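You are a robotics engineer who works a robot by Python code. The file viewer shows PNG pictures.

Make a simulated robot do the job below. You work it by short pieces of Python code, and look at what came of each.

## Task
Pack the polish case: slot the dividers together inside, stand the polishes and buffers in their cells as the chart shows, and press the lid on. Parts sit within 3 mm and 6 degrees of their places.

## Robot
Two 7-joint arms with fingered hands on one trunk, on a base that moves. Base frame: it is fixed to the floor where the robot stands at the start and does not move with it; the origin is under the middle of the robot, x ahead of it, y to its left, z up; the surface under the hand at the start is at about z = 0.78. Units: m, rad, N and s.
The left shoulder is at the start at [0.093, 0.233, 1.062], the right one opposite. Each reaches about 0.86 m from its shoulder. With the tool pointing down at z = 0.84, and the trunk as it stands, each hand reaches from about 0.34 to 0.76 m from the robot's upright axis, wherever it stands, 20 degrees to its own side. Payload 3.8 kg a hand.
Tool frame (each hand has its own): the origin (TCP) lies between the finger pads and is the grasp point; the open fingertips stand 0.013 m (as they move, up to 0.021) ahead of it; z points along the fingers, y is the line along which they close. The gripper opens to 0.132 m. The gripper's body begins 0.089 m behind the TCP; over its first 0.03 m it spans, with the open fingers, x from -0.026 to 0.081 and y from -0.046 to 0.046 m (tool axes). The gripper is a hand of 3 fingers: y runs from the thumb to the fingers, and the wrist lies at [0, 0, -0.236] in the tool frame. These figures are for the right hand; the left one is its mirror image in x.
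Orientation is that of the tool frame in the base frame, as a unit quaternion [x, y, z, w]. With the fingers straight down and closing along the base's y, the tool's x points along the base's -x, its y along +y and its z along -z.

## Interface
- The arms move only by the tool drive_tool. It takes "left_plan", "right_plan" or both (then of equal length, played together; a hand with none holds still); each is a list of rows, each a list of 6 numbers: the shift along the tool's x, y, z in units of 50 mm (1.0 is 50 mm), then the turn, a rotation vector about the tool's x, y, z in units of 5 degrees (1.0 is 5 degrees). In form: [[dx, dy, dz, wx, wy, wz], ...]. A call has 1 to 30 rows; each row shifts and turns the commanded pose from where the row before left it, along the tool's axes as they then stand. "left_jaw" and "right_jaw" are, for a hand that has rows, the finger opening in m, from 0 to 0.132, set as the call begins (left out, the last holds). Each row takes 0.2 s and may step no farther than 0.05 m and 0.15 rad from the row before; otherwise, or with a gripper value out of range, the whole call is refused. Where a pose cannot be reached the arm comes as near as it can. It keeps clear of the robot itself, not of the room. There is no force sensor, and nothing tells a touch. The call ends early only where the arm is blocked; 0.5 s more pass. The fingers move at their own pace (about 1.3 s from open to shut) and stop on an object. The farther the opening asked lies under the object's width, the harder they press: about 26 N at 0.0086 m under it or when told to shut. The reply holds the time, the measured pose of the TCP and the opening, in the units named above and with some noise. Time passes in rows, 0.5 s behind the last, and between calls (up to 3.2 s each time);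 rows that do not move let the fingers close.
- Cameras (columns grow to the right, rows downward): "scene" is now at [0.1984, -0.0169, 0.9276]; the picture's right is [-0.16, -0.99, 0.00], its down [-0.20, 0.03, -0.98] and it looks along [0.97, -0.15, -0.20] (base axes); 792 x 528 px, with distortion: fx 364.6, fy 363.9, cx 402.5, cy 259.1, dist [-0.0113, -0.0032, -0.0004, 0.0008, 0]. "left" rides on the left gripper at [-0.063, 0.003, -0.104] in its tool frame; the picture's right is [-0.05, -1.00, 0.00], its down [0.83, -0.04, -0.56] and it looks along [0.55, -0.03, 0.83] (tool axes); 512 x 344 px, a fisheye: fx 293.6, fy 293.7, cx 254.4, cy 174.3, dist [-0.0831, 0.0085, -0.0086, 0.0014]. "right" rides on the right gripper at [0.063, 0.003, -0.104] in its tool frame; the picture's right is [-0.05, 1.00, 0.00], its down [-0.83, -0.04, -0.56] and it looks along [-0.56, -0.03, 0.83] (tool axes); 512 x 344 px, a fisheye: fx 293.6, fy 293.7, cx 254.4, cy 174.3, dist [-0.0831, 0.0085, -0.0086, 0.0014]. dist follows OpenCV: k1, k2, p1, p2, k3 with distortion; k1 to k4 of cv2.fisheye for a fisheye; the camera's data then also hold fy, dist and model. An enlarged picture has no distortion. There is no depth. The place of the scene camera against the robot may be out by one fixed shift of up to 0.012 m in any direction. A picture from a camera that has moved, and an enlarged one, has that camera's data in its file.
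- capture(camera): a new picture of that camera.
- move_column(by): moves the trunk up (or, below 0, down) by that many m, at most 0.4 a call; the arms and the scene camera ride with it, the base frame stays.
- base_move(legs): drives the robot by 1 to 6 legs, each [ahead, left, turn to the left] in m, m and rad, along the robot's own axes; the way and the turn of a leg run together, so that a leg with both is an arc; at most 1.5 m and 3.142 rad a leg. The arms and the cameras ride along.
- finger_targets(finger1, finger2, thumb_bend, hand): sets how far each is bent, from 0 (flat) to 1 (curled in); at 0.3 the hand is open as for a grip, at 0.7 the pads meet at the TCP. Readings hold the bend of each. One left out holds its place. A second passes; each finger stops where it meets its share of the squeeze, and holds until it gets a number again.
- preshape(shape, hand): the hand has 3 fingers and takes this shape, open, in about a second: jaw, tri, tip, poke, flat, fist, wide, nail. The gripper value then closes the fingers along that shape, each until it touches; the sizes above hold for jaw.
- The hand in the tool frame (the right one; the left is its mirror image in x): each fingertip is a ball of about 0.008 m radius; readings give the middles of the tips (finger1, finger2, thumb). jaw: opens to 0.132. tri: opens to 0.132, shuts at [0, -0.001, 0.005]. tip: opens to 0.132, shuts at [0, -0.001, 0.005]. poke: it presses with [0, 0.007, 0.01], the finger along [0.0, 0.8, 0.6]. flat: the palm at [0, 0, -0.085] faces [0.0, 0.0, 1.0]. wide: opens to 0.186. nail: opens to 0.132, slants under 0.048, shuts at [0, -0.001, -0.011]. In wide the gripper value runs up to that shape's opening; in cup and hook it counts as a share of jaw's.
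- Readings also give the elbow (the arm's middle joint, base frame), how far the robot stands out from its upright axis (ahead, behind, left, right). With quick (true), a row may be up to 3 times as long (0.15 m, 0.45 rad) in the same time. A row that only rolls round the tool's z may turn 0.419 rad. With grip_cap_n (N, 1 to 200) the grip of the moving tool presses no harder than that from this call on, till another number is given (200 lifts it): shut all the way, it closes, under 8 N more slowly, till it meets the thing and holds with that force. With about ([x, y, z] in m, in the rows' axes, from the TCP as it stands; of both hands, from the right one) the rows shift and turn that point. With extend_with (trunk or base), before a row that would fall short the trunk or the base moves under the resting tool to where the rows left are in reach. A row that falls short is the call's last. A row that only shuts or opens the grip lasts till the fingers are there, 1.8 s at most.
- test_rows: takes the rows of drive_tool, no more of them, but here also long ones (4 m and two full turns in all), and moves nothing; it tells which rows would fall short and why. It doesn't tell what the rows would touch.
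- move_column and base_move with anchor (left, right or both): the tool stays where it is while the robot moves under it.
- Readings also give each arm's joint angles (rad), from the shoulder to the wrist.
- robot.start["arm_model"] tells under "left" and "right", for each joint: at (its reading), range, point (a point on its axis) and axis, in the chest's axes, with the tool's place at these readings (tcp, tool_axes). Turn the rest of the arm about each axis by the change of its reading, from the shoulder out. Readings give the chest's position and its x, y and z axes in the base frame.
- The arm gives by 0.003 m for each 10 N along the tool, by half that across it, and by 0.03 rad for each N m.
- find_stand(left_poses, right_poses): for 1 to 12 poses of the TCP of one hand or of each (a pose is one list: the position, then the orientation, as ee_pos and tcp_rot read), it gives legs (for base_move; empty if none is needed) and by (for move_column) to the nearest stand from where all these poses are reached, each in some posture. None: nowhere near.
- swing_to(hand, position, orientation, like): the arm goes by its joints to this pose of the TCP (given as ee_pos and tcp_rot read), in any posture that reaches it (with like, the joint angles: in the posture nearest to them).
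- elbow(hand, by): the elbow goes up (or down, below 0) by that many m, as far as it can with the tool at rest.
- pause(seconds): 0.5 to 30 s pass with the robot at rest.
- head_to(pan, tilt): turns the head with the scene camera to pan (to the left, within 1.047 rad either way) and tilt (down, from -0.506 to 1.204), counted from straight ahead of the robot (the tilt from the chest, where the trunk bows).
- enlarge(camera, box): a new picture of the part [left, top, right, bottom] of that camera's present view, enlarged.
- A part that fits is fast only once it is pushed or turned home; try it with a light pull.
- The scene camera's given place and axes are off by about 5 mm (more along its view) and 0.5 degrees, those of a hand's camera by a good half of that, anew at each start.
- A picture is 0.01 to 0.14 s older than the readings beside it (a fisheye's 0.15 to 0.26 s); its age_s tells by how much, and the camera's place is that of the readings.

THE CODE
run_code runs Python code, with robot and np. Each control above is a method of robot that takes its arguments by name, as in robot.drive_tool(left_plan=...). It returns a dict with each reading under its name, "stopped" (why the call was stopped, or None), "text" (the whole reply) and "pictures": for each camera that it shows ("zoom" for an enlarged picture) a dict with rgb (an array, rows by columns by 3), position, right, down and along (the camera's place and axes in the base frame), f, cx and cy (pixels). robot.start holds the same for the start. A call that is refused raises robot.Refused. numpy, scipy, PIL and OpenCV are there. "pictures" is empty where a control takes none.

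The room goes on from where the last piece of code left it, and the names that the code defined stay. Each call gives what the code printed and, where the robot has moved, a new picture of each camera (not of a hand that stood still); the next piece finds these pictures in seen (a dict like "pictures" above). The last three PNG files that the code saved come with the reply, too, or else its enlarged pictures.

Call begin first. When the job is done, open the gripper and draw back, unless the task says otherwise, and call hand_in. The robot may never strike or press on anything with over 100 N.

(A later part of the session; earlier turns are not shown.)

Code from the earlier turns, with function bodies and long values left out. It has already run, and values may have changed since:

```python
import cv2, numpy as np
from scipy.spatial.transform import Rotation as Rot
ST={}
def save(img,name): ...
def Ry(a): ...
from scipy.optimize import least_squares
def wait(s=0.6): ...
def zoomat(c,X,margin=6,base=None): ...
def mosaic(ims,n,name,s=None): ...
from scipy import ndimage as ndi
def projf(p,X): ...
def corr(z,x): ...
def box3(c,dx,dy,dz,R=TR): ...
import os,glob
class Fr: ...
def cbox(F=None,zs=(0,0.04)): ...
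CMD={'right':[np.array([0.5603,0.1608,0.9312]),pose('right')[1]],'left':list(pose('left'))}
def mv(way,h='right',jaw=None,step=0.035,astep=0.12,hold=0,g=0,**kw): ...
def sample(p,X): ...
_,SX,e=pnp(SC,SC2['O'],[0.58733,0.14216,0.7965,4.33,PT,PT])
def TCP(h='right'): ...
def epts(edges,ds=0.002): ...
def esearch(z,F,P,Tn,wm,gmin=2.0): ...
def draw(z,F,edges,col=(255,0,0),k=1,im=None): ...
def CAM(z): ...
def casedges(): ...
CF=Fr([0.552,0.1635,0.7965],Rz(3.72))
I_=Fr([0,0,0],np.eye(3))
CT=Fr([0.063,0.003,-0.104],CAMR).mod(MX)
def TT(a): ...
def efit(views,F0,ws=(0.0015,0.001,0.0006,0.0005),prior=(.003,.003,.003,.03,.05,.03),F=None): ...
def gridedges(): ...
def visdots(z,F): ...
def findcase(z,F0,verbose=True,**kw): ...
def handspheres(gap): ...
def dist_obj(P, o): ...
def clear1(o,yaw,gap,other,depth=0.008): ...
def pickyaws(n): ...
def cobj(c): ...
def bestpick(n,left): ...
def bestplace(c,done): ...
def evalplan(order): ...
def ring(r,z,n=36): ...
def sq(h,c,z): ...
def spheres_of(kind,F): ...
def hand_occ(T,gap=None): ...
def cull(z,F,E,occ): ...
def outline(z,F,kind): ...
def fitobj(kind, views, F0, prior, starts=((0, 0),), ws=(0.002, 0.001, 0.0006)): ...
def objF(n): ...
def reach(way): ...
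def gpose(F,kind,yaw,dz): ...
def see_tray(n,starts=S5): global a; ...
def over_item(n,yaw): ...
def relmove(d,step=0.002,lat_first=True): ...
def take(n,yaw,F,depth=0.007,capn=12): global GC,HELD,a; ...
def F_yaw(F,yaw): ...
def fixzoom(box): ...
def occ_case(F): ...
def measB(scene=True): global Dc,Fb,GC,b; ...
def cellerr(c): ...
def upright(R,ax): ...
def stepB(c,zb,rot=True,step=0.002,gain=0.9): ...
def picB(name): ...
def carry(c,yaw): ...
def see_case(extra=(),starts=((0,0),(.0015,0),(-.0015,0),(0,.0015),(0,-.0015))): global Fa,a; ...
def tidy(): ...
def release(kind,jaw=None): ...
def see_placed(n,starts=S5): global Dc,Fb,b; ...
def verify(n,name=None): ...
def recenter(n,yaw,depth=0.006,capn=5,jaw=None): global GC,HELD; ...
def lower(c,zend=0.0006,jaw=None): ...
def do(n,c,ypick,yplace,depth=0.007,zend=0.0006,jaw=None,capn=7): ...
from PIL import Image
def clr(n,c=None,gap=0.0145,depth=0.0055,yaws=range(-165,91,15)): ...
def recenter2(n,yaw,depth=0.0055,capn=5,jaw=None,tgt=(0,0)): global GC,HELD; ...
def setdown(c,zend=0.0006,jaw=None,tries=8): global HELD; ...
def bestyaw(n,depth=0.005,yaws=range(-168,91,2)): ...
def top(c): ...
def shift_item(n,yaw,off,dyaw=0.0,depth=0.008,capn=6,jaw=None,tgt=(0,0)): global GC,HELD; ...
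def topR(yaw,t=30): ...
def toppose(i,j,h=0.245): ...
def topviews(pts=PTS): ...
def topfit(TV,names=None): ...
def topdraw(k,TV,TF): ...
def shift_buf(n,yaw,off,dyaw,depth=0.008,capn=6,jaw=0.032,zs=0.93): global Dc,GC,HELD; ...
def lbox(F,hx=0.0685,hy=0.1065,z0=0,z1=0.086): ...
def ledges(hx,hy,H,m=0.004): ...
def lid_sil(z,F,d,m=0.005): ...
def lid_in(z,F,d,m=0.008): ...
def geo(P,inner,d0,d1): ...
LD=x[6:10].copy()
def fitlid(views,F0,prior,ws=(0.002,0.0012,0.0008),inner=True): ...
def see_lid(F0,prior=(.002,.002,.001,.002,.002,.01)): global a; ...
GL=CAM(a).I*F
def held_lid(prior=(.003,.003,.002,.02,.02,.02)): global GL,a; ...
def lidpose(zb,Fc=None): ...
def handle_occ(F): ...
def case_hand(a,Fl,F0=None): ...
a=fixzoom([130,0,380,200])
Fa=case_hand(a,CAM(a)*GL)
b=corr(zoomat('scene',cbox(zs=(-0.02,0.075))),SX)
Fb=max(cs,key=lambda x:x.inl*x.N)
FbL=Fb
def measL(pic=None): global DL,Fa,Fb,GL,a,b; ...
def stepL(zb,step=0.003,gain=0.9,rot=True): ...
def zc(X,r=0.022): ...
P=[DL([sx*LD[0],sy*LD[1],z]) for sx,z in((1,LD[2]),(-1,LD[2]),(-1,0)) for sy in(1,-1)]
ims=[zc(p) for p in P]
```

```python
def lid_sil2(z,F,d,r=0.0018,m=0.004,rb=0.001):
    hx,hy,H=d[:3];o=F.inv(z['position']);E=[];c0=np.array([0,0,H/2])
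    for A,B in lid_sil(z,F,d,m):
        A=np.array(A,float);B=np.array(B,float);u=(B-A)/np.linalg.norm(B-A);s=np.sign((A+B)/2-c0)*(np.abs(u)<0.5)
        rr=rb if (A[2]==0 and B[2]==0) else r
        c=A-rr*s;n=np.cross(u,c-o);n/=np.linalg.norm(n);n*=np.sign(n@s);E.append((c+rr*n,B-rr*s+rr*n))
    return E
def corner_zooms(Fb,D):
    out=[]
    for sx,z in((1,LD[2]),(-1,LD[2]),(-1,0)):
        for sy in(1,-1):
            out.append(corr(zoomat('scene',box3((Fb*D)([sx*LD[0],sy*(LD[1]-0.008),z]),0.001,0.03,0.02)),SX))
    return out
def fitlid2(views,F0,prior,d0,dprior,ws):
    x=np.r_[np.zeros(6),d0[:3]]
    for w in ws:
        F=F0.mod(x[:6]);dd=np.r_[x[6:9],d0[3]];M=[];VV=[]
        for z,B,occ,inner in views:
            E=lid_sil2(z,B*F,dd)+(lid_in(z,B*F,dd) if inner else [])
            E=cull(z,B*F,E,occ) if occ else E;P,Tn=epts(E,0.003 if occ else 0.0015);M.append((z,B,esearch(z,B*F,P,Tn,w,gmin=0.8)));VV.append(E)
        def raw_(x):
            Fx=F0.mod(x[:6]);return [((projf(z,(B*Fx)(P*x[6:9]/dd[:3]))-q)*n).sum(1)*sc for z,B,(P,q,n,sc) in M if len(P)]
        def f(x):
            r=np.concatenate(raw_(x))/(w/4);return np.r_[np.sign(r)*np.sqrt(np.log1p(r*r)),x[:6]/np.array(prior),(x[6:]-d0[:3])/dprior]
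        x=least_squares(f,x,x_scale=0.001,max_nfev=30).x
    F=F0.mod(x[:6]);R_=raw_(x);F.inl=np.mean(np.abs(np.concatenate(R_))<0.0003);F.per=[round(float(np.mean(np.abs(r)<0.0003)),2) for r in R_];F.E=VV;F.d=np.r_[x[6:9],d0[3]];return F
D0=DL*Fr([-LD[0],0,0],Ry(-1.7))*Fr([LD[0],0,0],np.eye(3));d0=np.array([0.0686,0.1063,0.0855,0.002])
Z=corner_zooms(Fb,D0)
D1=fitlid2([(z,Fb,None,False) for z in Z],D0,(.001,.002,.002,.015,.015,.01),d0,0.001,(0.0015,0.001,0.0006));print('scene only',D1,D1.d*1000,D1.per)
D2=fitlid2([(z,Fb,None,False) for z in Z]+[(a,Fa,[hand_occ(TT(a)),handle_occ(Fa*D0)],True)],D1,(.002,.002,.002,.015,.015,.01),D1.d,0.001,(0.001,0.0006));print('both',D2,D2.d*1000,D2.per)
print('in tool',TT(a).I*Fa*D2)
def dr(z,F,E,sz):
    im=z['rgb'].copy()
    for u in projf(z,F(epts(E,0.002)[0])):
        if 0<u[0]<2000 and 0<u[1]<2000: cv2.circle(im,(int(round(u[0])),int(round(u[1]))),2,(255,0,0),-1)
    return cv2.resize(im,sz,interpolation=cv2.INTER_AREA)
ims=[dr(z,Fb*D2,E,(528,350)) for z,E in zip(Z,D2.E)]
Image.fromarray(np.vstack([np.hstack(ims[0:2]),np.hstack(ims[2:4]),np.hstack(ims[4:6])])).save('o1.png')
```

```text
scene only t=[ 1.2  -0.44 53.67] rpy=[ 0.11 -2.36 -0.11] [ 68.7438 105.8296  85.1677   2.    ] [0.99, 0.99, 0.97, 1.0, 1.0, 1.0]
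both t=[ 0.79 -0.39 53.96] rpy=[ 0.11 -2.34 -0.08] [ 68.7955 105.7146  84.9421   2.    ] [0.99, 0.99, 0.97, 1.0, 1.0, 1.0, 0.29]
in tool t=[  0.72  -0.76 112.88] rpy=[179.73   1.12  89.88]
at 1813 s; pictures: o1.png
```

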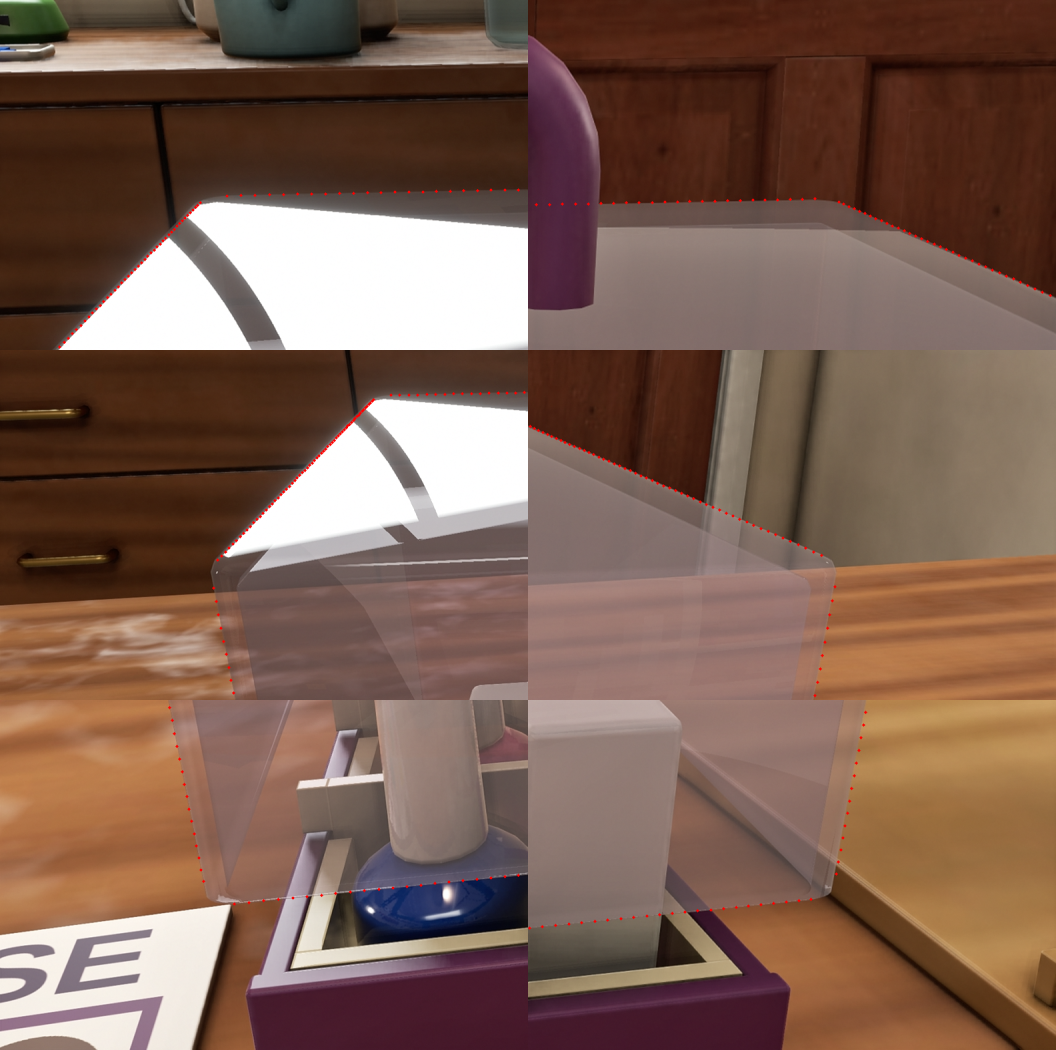

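```python
LD=np.array([0.0682,0.1058,0.085,0.0022]);DL=D2;GL=CAM(a).I*Fa*D2
def measL(pic=None,hand=True):
    global a,b,Fa,Fb,DL,GL,Z
    wait(0.8);a1=fixzoom([130,0,380,200]);Fa=case_hand(a1,CAM(a1)*GL)
    a=fixzoom([70,0,440,300]);D0=Fa.I*CAM(a)*GL
    b=corr(zoomat('scene',cbox(zs=(-0.02,0.075))),SX)
    Fb=efit([(b,I_,cull(b,FbL,casedges()*2+gridedges(),occ_case(FbL)))],FbL,ws=(0.0015,0.001,0.0006),prior=(.0003,.001,.001,.001,.001,.001))
    Z=corner_zooms(Fb,D0);V=[(z,Fb,None,False) for z in Z]
    cs=[fitlid2(V,D0*Fr([0,0,dz],Ry(t)),(.001,.002,.002,.015,.015,.01),LD,1e-5,(0.0018,0.001,0.0006)) for dz,t in((0,0),(0.0015,0),(0.001,1),(0.001,-1))]
    DL=max(cs,key=lambda F:F.inl)
    sl=D0.I*DL;GL=CAM(a).I*Fa*DL
    print('lid in case',DL,'inl %.2f'%DL.inl,'| slip',sl,'| case',Fa,'%.2f'%Fa.inl,'scene',((Fb.t-FbL.t)*1000).round(1),'%.2f'%Fb.inl)
    if hand:
        Dh=fitlid2([(a,Fa,[hand_occ(TT(a)),handle_occ(Fa*DL)],True)],DL,(.002,.001,.001,.002,.002,.005),LD,1e-5,(0.0015,0.001,0.0008));print('   by hand camera',Dh,Dh.per);DL.h=Dh
    if pic: mosaic([draw(a,Fa*DL,lid_sil2(a,Fa*DL,LD)+lid_in(a,Fa*DL,LD)),draw(b,Fb*DL,lid_sil2(b,Fb*DL,LD))],2,pic)
    return DL
stepL(0.051,0.002);measL('o1.png')
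z=fixzoom([140,0,380,130]);save(z['rgb'],'o2.png')
```

```text
lid in case t=[-0.46  0.21 50.78] rpy=[ 0.15 -0.97 -0.12] inl 0.99 | slip t=[ 0.24 -0.01 -0.  ] rpy=[ 0.   -0.5   0.01] | case t=[552.07 162.72 796.35] rpy=[-0.1  -0.08  3.82] 0.69 scene [-0.  0.  0.] 0.81
   by hand camera t=[-1.18  0.65 51.75] rpy=[-0.2  -1.27 -0.07] [0.62]
at 1815 s; pictures: scene, right, o1.png, o2.png
```

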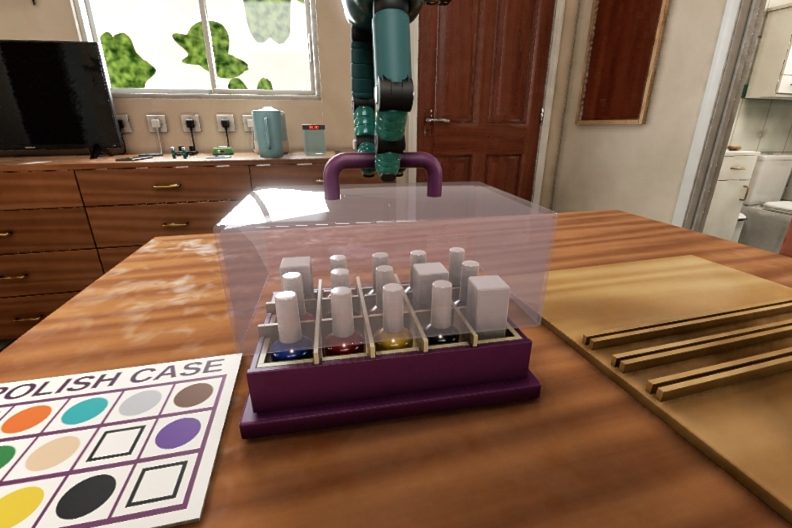

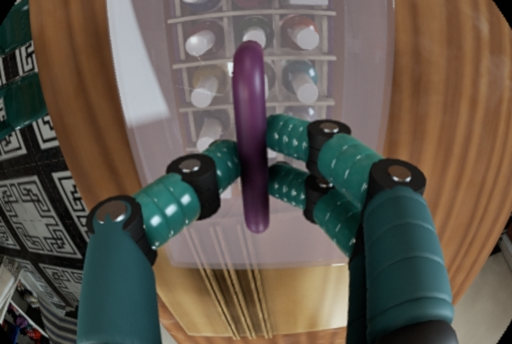

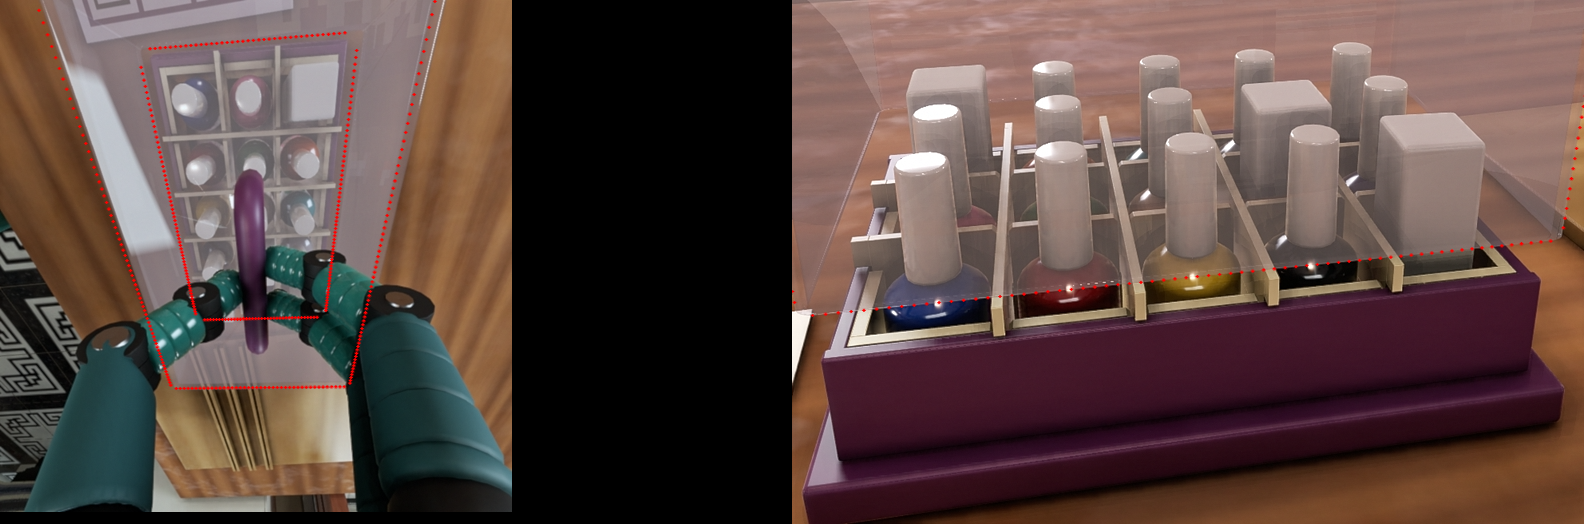

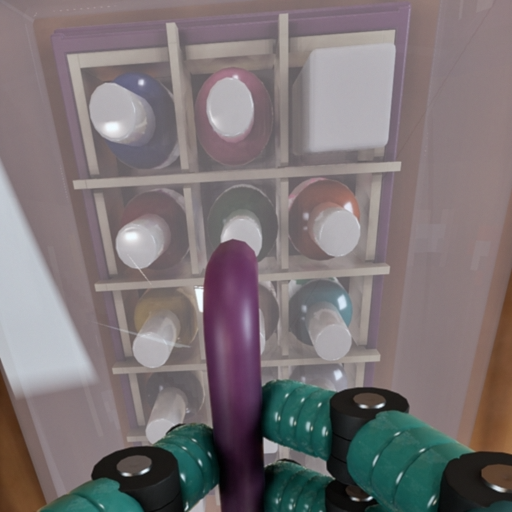

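```python
def avg():
    global DL,GL
    h=DL.h;t=DL.t.copy()
    if h.per[0]>0.45 and abs(h.t[0]-t[0])<0.0016: t[0]=(t[0]+h.t[0])/2
    D=Fr(t,DL.R);D.inl=DL.inl;D.h=h;return D
def goL(zb,step=0.002,**k):
    global DL
    DL=avg();stepL(zb,step,**k);measL('o1.png')
    if DL.inl<0.7: raise RuntimeError('poor fit')
def centred(tol=0.0008):
    D=avg();rv=np.degrees(Rot.from_matrix(D.R).as_rotvec());return np.abs(D.t[:2]).max()<tol and np.abs(rv[:2]).max()<0.6 and abs(rv[2])<0.3
os.remove('o2.png')
for k in range(6):
    goL(0.0475)
    if centred(): break
else: raise RuntimeError('not centred')
goL(0.0385)
```

```text
lid in case t=[ 1.23 -0.24 47.62] rpy=[ 0.21 -0.57  0.35] inl 0.99 | slip t=[ 0.14 -0.05 -0.09] rpy=[ 0.08 -0.1  -0.04] | case t=[552.38 162.88 796.43] rpy=[-0.12 -0.04  3.71] 0.71 scene [-0.  0.  0.] 0.83
   by hand camera t=[ 0.38  0.18 48.88] rpy=[-0.17 -0.93  0.4 ] [0.64]
lid in case t=[ 1.37  0.43 47.27] rpy=[ 0.26 -0.21  0.06] inl 0.99 | slip t=[4.12 1.13 1.02] rpy=[ 0.32 -0.28  0.3 ] | case t=[554.5  164.32 798.31] rpy=[-0.14 -0.03  3.83] 0.70 scene [0. 0. 0.] 0.83
   by hand camera t=[ 0.2  -0.11 47.88] rpy=[ 0.09  0.16 -0.  ] [0.78]
lid in case t=[ 5.58  1.62 37.95] rpy=[0.22 0.24 0.24] inl 0.89 | slip t=[ 1.09 -0.4  -0.82] rpy=[-0.03  0.62  0.08] | case t=[551.64 164.08 796.48] rpy=[-0.09  0.11  3.8 ] 0.72 scene [0. 0. 0.] 0.86
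   by hand camera t=[ 6.57  2.21 38.86] rpy=[-0.02  0.59  0.23] [0.63]
at 1819 s; pictures: scene, right, o1.png
```

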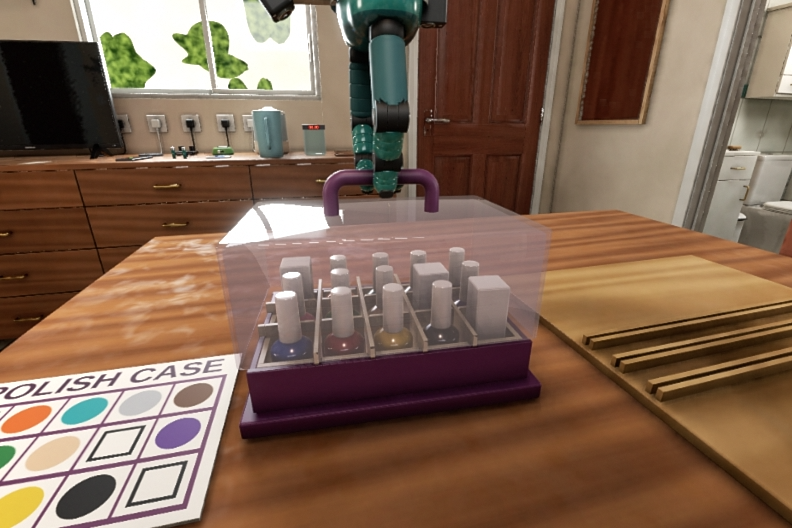

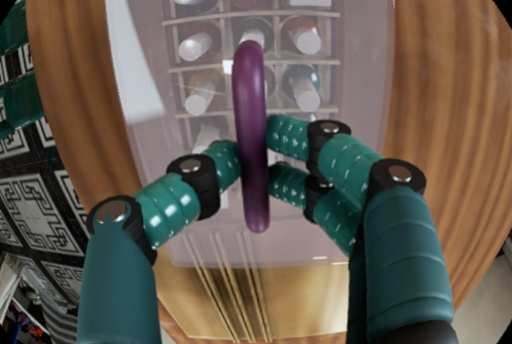

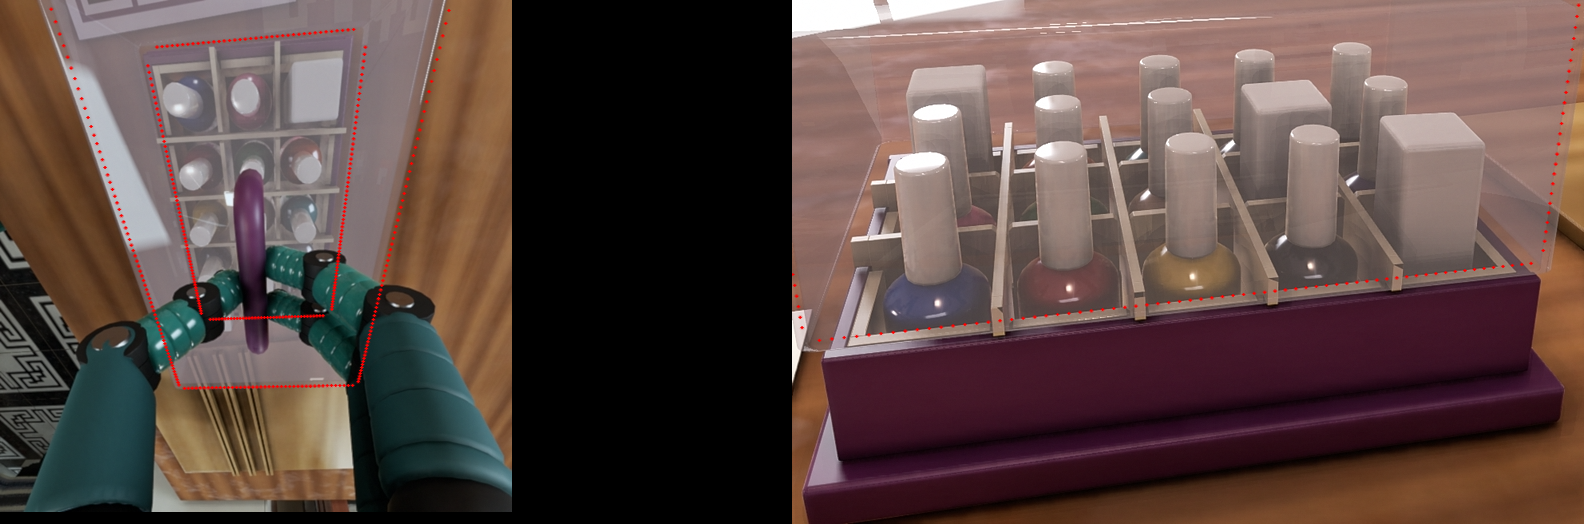

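```python
def scenefit(D0,starts):
    V=[(z,Fb,None,False) for z in Z]
    cs=[fitlid2(V,D0*Fr([dx,dy,dz],Ry(t)),(.002,.002,.002,.015,.015,.01),LD,1e-5,(0.0018,0.001,0.0006)) for dx,dy,dz,t in starts]
    return sorted(cs,key=lambda F:-F.inl*sum(len(e) for e in F.E))
D0=Fr([0,0,0.038],np.eye(3));Z=corner_zooms(Fb,D0)
cs=scenefit(D0,[(dx,0,dz,0) for dx in(-.002,0.001,.004) for dz in(-.001,0.001)])
for c_ in cs: print(c_,round(c_.inl,2),c_.per)
DL=cs[0];print('in tool',TT(a).I*Fa*DL)
ims=[dr(z,Fb*DL,E,(528,350)) for z,E in zip(Z,DL.E)]
Image.fromarray(np.vstack([np.hstack(ims[0:2]),np.hstack(ims[2:4]),np.hstack(ims[4:6])])).save('o1.png')
z=fixzoom([140,0,380,130]);save(z['rgb'],'o2.png')
```

```text
t=[ 2.8  -0.13 37.38] rpy=[0.4  0.05 0.59] 0.97 [0.92, 1.0, 0.95, 1.0, 0.96, 0.96]
t=[ 2.9  -0.24 39.62] rpy=[0.32 0.36 0.4 ] 0.95 [0.97, 0.91, 0.98, 0.85, 1.0, 1.0]
t=[-3.05  0.49 37.45] rpy=[ 0.18  0.49 -0.33] 0.93 [0.84, 0.99, 0.85, 0.96, 0.92, 1.0]
t=[ 2.26  0.58 38.89] rpy=[ 0.19 -0.5  -0.4 ] 0.91 [0.92, 0.92, 0.94, 0.7, 1.0, 1.0]
t=[-2.88  0.46 39.18] rpy=[-0.08  0.25  0.22] 0.88 [0.99, 0.92, 0.99, 0.9, 0.24, 0.98]
t=[ 1.77  0.63 37.39] rpy=[ 0.29 -0.15 -0.07] 0.85 [0.98, 0.94, 0.72, 0.65, 0.96, 1.0]
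in tool t=[ -0.36   2.07 113.25] rpy=[-179.73    1.58   89.15]
at 1819 s; pictures: o1.png, o2.png
```

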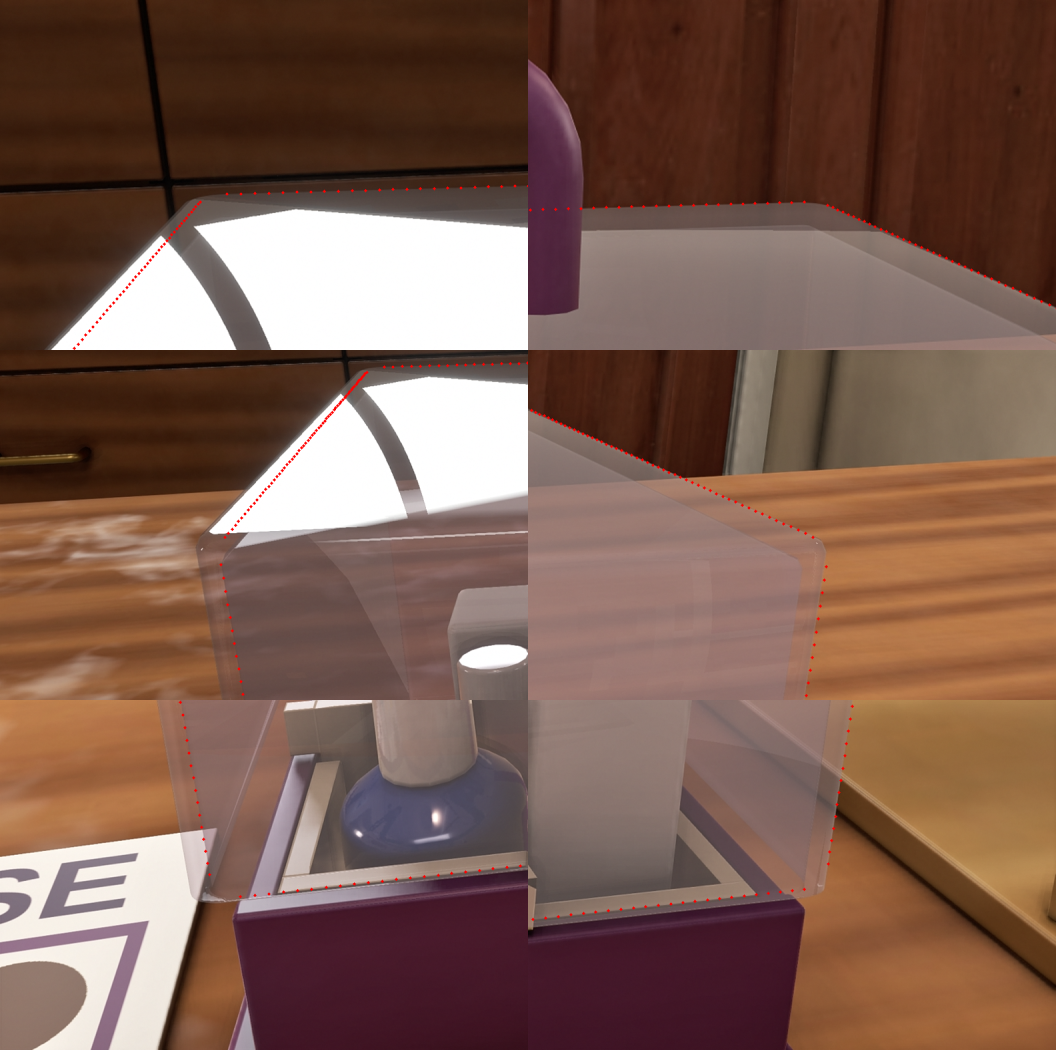

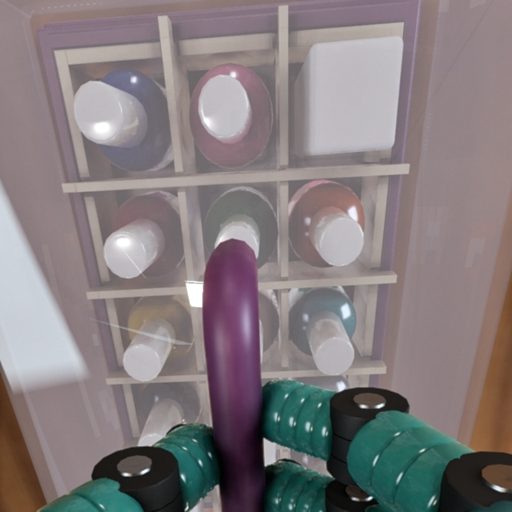

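```python
def osearch(z,F,P,Tn,wm):
    X=F(P);uv=projf(z,X);t=projf(z,F(P+Tn*0.001))-uv;t/=np.linalg.norm(t,axis=1,keepdims=True);n=np.c_[-t[:,1],t[:,0]]
    cen=projf(z,F(P+(np.array([0,0,0.043])-P)*0.02))-uv;n*=np.sign((n*cen).sum(1))[:,None]   # inward
    dep=(X-z['position'])@z['along'];w=np.maximum(wm*z['f']/dep,2.0)
    if '_f' not in z: sample(z,X[:1])
    H,Wd=z['rgb'].shape[:2];W=w.max()+3;ins=(uv[:,0]>W)&(uv[:,0]<Wd-W)&(uv[:,1]>W)&(uv[:,1]<H-W)
    if not ins.any(): return P[:0],uv[:0],n[:0],dep[:0]
    P,uv,t,n,dep,w=[v[ins] for v in(P,uv,t,n,dep,w)];s=np.arange(-W,W+.01,0.25);S=0
    for k in(-3,-1.5,0,1.5,3):
        Q=uv[:,None]+s[None,:,None]*n[:,None]+k*t[:,None]
        ch=[ndi.map_coordinates(z['_f'][c],[Q[...,1],Q[...,0]],order=1,mode='nearest') for c in(0,2)];S=S+(ch[1]-0.4*ch[0])/5
    G=ndi.gaussian_filter1d(S,3,axis=1,order=1,mode='nearest')*4;G=np.where(np.abs(s)[None]<w[:,None],G,0)
    pk=(G>=np.roll(G,1,1))&(G>=np.roll(G,-1,1))&(G>0.4*G.max(1,keepdims=True))&(G>1.5)
    k=pk.argmax(1);ok=pk.any(1)
    return P[ok],(uv+s[k][:,None]*n)[ok],n[ok],dep[ok]/z['f']
def fitlid3(views,F0,prior=(.003,.003,.003,.02,.02,.015),ws=((0.005,0.0008),(0.003,0.0004),(0.0015,0.0002))):
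    x=np.zeros(6)
    for w,sg in ws:
        F=F0.mod(x);M=[];VV=[]
        for z,B,occ in views:
            E=lid_sil2(z,B*F,LD);E=cull(z,B*F,E,occ) if occ else E;P,Tn=epts(E,0.003 if occ else 0.0015);M.append((z,B,osearch(z,B*F,P,Tn,w)));VV.append(E)
        def raw_(x):
            Fx=F0.mod(x);return [((projf(z,(B*Fx)(P))-q)*n).sum(1)*sc if len(P) else np.zeros(0) for z,B,(P,q,n,sc) in M]
        def f(x):
            r=np.concatenate(raw_(x))/sg;return np.r_[np.sign(r)*np.sqrt(np.log1p(r*r)),x/np.array(prior)]
        x=least_squares(f,x,x_scale=0.001,max_nfev=40).x
    F=F0.mod(x);R_=raw_(x);F.inl=np.mean(np.abs(np.concatenate(R_))<0.0003);F.per=[(int((np.abs(r)<0.0003).sum()),len(r)) for r in R_];F.E=VV;F.M=M;return F
for D0 in(Fr([0,0,0.038],np.eye(3)),Fr([0.003,0.001,0.040],Ry(1)),Fr([-0.002,-0.001,0.036],Ry(-1))):
    DL=fitlid3([(z,Fb,None) for z in Z],D0);print(DL,round(DL.inl,2),DL.per)
print('in tool',TT(a).I*Fa*DL)
def picZ(name='o1.png'):
    ims=[dr(z,Fb*DL,E,(528,350)) for z,E in zip(Z,DL.E)]
    Image.fromarray(np.vstack([np.hstack(ims[0:2]),np.hstack(ims[2:4]),np.hstack(ims[4:6])])).save(name)
picZ();os.remove('o2.png')
```

```text
t=[ 0.21  1.59 37.98] rpy=[ 0.26  0.19 -0.05] 0.85 [(66, 80), (70, 71), (100, 119), (73, 77), (20, 48), (46, 46)]
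t=[ 0.21  1.59 37.97] rpy=[ 0.26  0.17 -0.02] 0.88 [(68, 82), (71, 71), (102, 119), (72, 77), (26, 45), (46, 46)]
t=[ 0.22  1.59 37.99] rpy=[ 0.26  0.2  -0.08] 0.85 [(66, 79), (70, 71), (99, 119), (73, 77), (20, 48), (46, 46)]
in tool t=[  1.35  -0.54 112.72] rpy=[-179.85    1.42   89.82]
at 1819 s; pictures: o1.png
```

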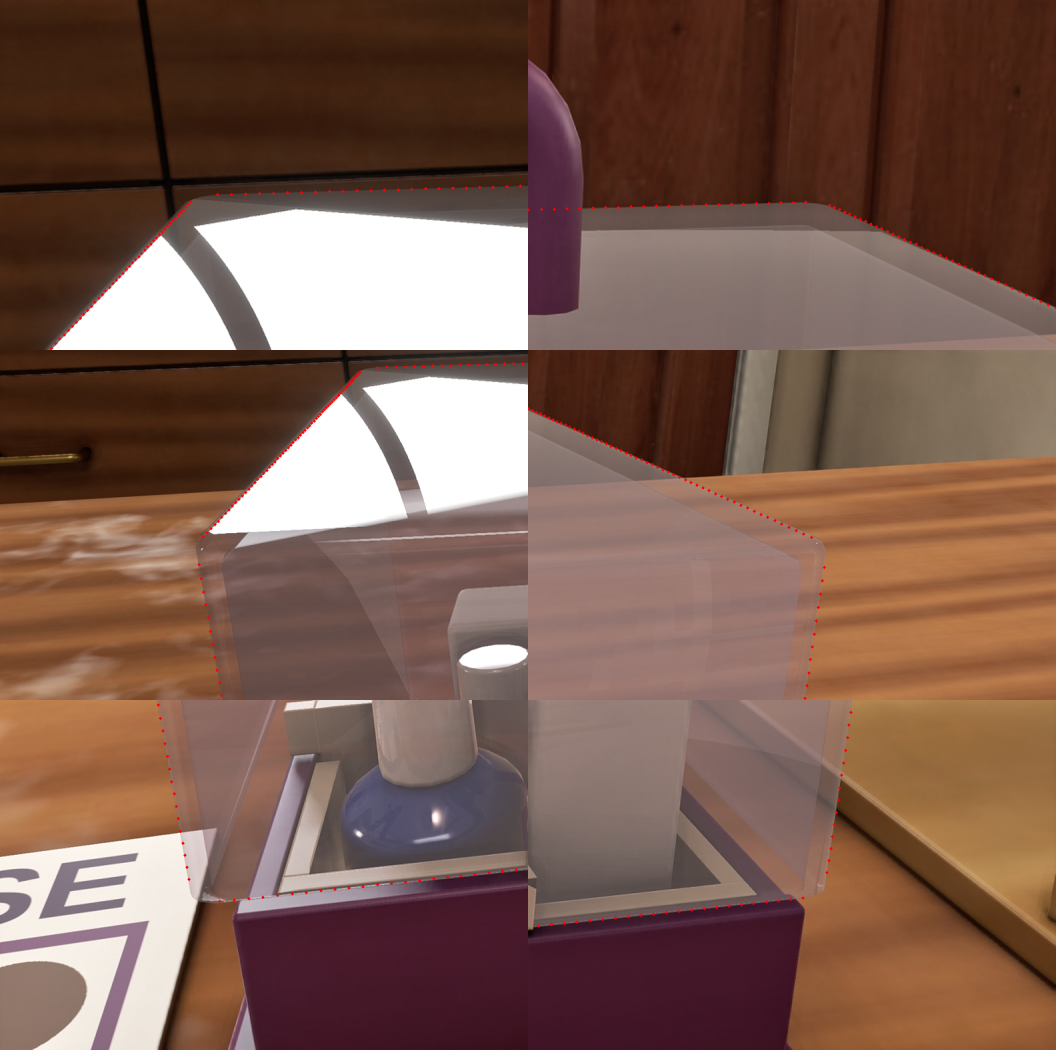

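```python
GT=TT(a).I*Fa*DL;GL=CT.I*GT
def measL(pic=True,D0=None):
    global a,b,Fa,Fb,DL,Z
    wait(0.8);b=corr(zoomat('scene',cbox(zs=(-0.02,0.075))),SX)
    Fb=efit([(b,I_,cull(b,FbL,casedges()*2+gridedges(),occ_case(FbL)))],FbL,ws=(0.0015,0.001,0.0006),prior=(.0003,.001,.001,.001,.001,.001))
    a=fixzoom([130,0,380,200]);Fa=case_hand(a,CAM(a)*GL);Dh=Fa.I*CAM(a)*GL;D0=D0 or Dh
    Z=corner_zooms(Fb,D0);DL=fitlid3([(z,Fb,None) for z in Z],D0)
    print('lid',DL,'inl %.2f'%DL.inl,'| from hand',Dh,'| scene',((Fb.t-FbL.t)*1000).round(1),'%.2f'%Fb.inl,'| lag',((TCP().t-CMD['right'][0])*1000).round(1))
    if pic: picZ()
    return DL
def stepL(zb,step=0.002,gain=0.9,rot=True):
    rv=Rot.from_matrix(DL.R).as_rotvec();R1=Rot.from_rotvec(rv*np.where(np.abs(rv)>[0.006,0.008,0.004],0.15,1)).as_matrix() if rot else DL.R
    Tg=Fr(np.r_[DL.t[:2]*(1-gain),zb],R1);M=(CF*Tg)*(CF*DL).I;p=(CF*DL*GT.I).t;cm=CMD['right'];d=M(p)-p
    way=[(cm[0]+d,M.R@cm[1],step)]
    if d[2]<-0.005: way=[(cm[0]+d*[1,1,0]+[0,0,-0.001],M.R@cm[1],0.002)]+way
    mv(way)
for k in range(6):
    stepL(0.0362,0.001);measL()
    if DL.inl<0.6: raise RuntimeError('poor fit')
    if np.abs(DL.t[:2]).max()<0.0008 and np.abs(Rot.from_matrix(DL.R).as_rotvec()).max()<0.008: break
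else: raise RuntimeError('not centred')
stepL(0.0305,0.0015);measL()
```

```text
lid t=[-0.13 -0.62 36.54] rpy=[0.21 0.05 0.26] inl 0.89 | from hand t=[ 0.11 -0.66 36.41] rpy=[ 0.3   0.17 -0.08] | scene [ 0.1  0.  -0. ] 0.83 | lag [ 1.   0.2 -2.2]
lid t=[-0.74  0.05 31.09] rpy=[ 0.1   0.75 -0.16] inl 0.90 | from hand t=[ 0.4   0.25 30.94] rpy=[ 0.29  0.17 -0.1 ] | scene [0.1 0.  0. ] 0.86 | lag [0.7 0.2 0.7]
at 1823 s; pictures: scene, right, o1.png
```

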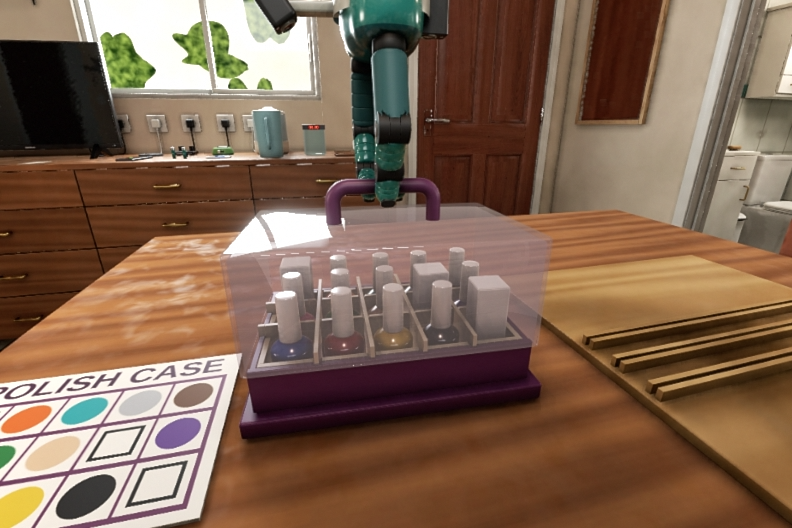

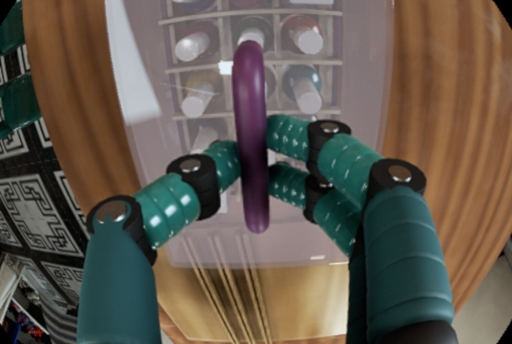

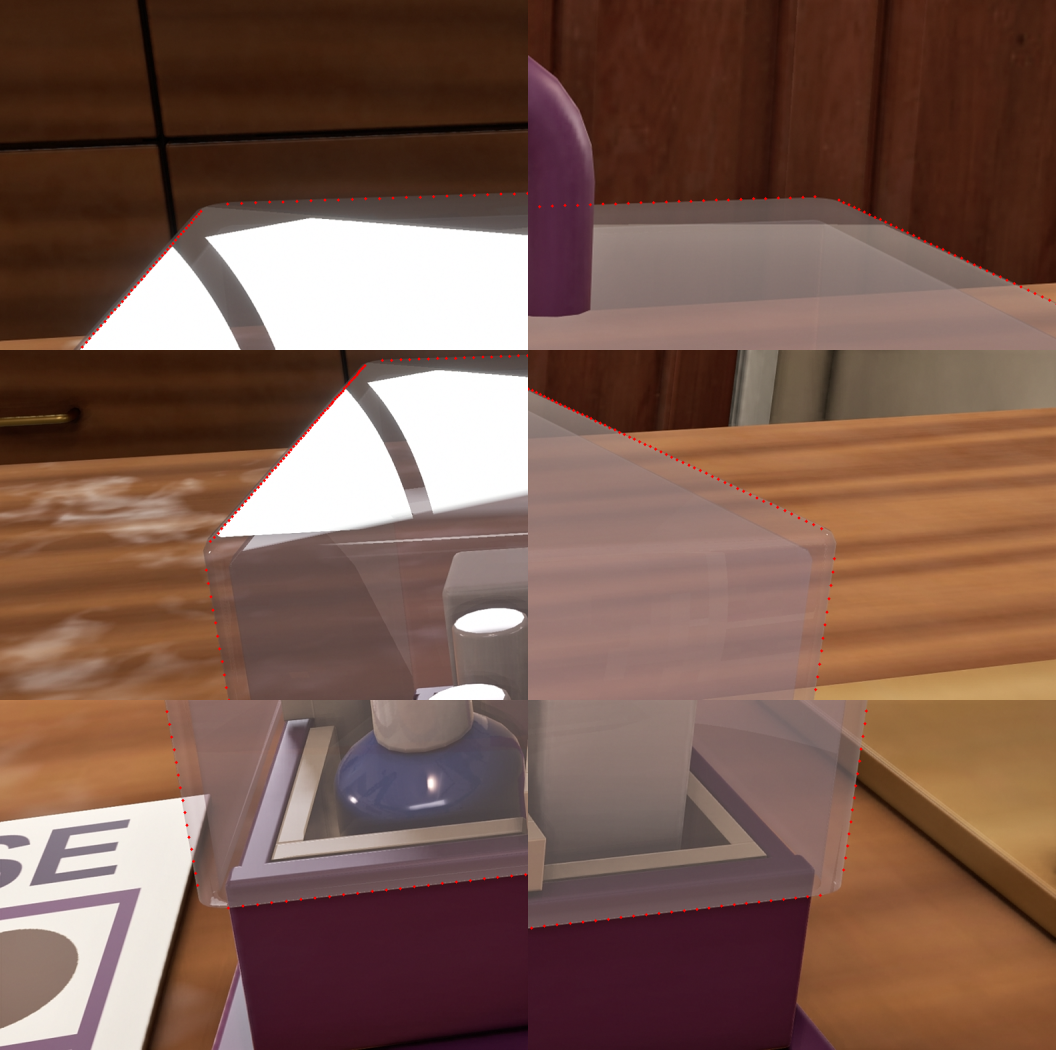

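```python
def down_to(zb,step=0.002):
    # keep the handle over the middle of the case; the wall guides the rim
    hb=DL([0,0,0.113]);d=CF.R@np.r_[-0.6*hb[:2],zb-DL.t[2]];relmove(d,step);measL()
    if DL.inl<0.6: raise RuntimeError('poor fit')
    if DL.t[2]>zb+0.002: raise RuntimeError('resists')
for zb in(0.023,0.014,0.007): down_to(zb)
```

```text
lid t=[-0.88 -0.57 23.43] rpy=[ 0.04  0.33 -0.16] inl 0.93 | from hand t=[-0.56 -0.24 23.27] rpy=[ 0.27  0.23 -0.1 ] | scene [ 0.1  0.  -0. ] 0.85 | lag [ 1.6  0.6 -0.5]
lid t=[-0.76 -0.06 13.61] rpy=[-0.04  0.31 -0.24] inl 0.88 | from hand t=[-0.42  0.41 13.31] rpy=[ 0.26  0.19 -0.12] | scene [ 0.1  0.  -0. ] 0.86 | lag [ 1.8 -0.3 -0.7]
lid t=[-1.4  -0.14  6.78] rpy=[-0.19  0.9  -0.24] inl 0.93 | from hand t=[-0.12  0.59  6.49] rpy=[ 0.25  0.14 -0.1 ] | scene [0.4 0.1 0.1] 0.83 | lag [ 0.6 -0.   0.1]
at 1830 s; pictures: scene, right, o1.png
```

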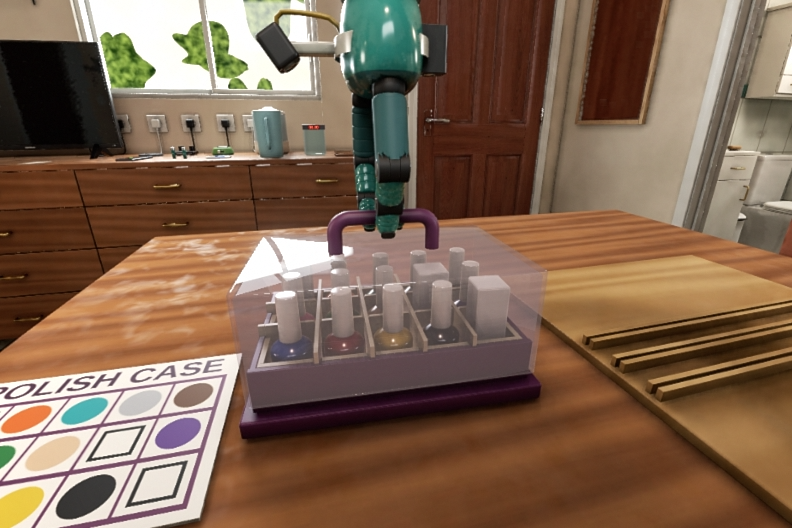

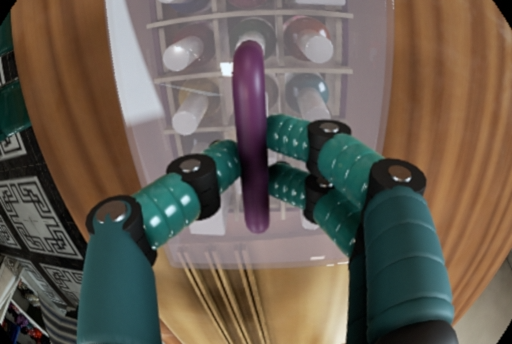

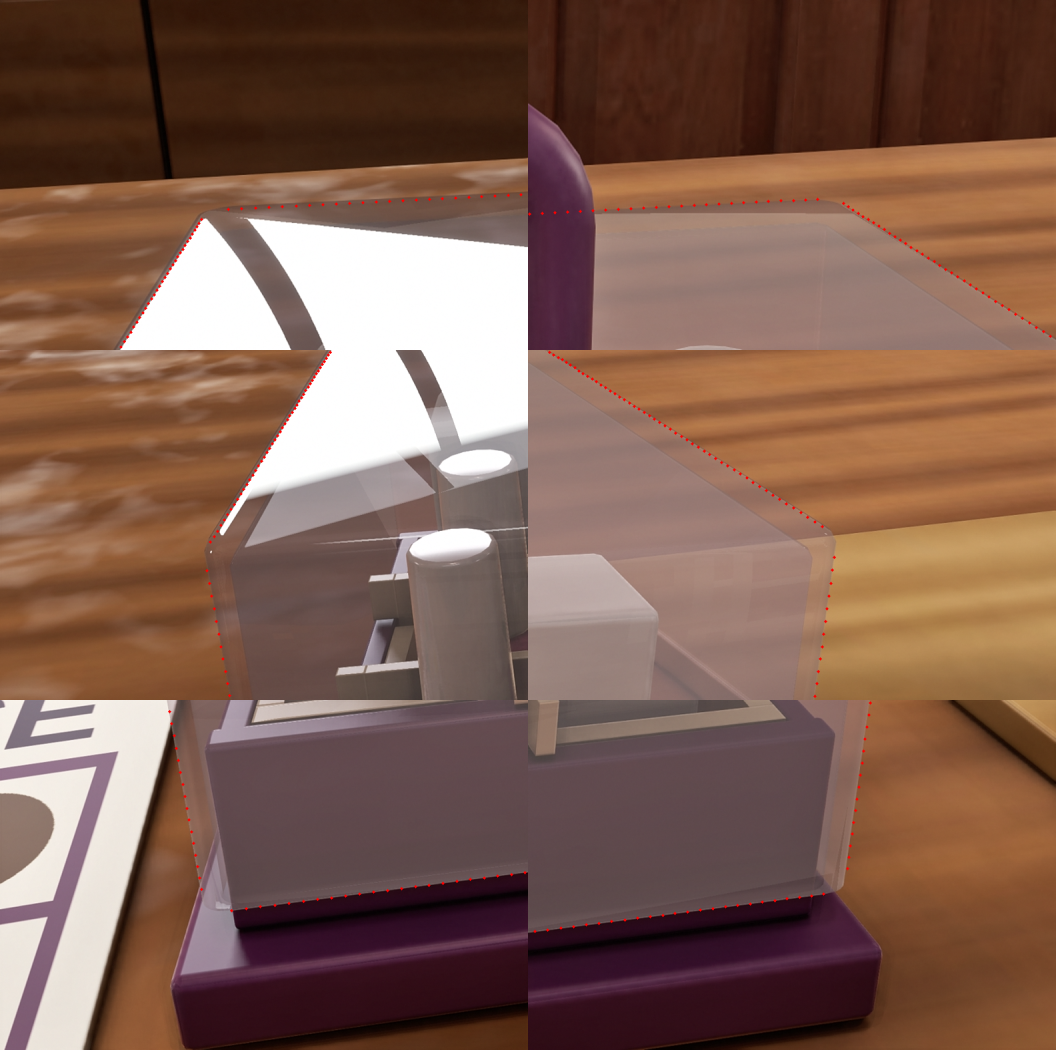

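```python
for k in range(5):
    z0=DL.t[2];hb=DL([0,0,0.113]);relmove(CF.R@np.r_[-0.4*hb[:2],-0.002],0.001);measL()
    print('   tips',ST['right_fingertips'],ST['right_finger_gap'])
    if z0-DL.t[2]<0.0006: break
```

```text
lid t=[-1.21 -0.84  5.62] rpy=[-0.13  0.82 -0.24] inl 0.90 | from hand t=[-0.22 -0.17  5.15] rpy=[ 0.29  0.24 -0.08] | scene [ 0.1  0.  -0. ] 0.85 | lag [ 2.3  0.6 -0.5]
   tips [[0.0115, 0.0114, 0.005], [-0.0112, 0.0115, 0.005], [-0.0003, -0.0121, 0.0041]] 0.007
lid t=[-1.44 -0.87  3.59] rpy=[-0.34  1.07 -0.26] inl 0.89 | from hand t=[0.02 0.23 3.06] rpy=[ 0.32  0.16 -0.12] | scene [ 0.2  0.  -0. ] 0.84 | lag [ 2.4  0.  -1.4]
   tips [[0.0115, 0.0114, 0.005], [-0.0112, 0.0115, 0.005], [-0.0003, -0.0121, 0.0041]] 0.007
lid t=[-0.98  0.19  2.08] rpy=[-0.19  0.32 -0.23] inl 0.93 | from hand t=[-0.85  1.07  1.37] rpy=[ 0.35  0.15 -0.12] | scene [ 0.1 -0.  -0.1] 0.85 | lag [ 1.2  0.6 -1.6]
   tips [[0.0115, 0.0114, 0.005], [-0.0112, 0.0115, 0.005], [-0.0003, -0.0121, 0.0041]] 0.007
lid t=[-0.91  0.2   1.96] rpy=[-0.19  0.26 -0.24] inl 0.93 | from hand t=[-0.74  1.15  0.66] rpy=[ 0.34  0.17 -0.1 ] | scene [ 0.1  0.1 -0.1] 0.82 | lag [1.7 0.9 1.4]
   tips [[0.0127, 0.0098, 0.0054], [-0.0116, 0.0103, 0.0043], [-0.0003, -0.0121, 0.0041]] 0.0072
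at 1836 s; pictures: scene, right, o1.png
```

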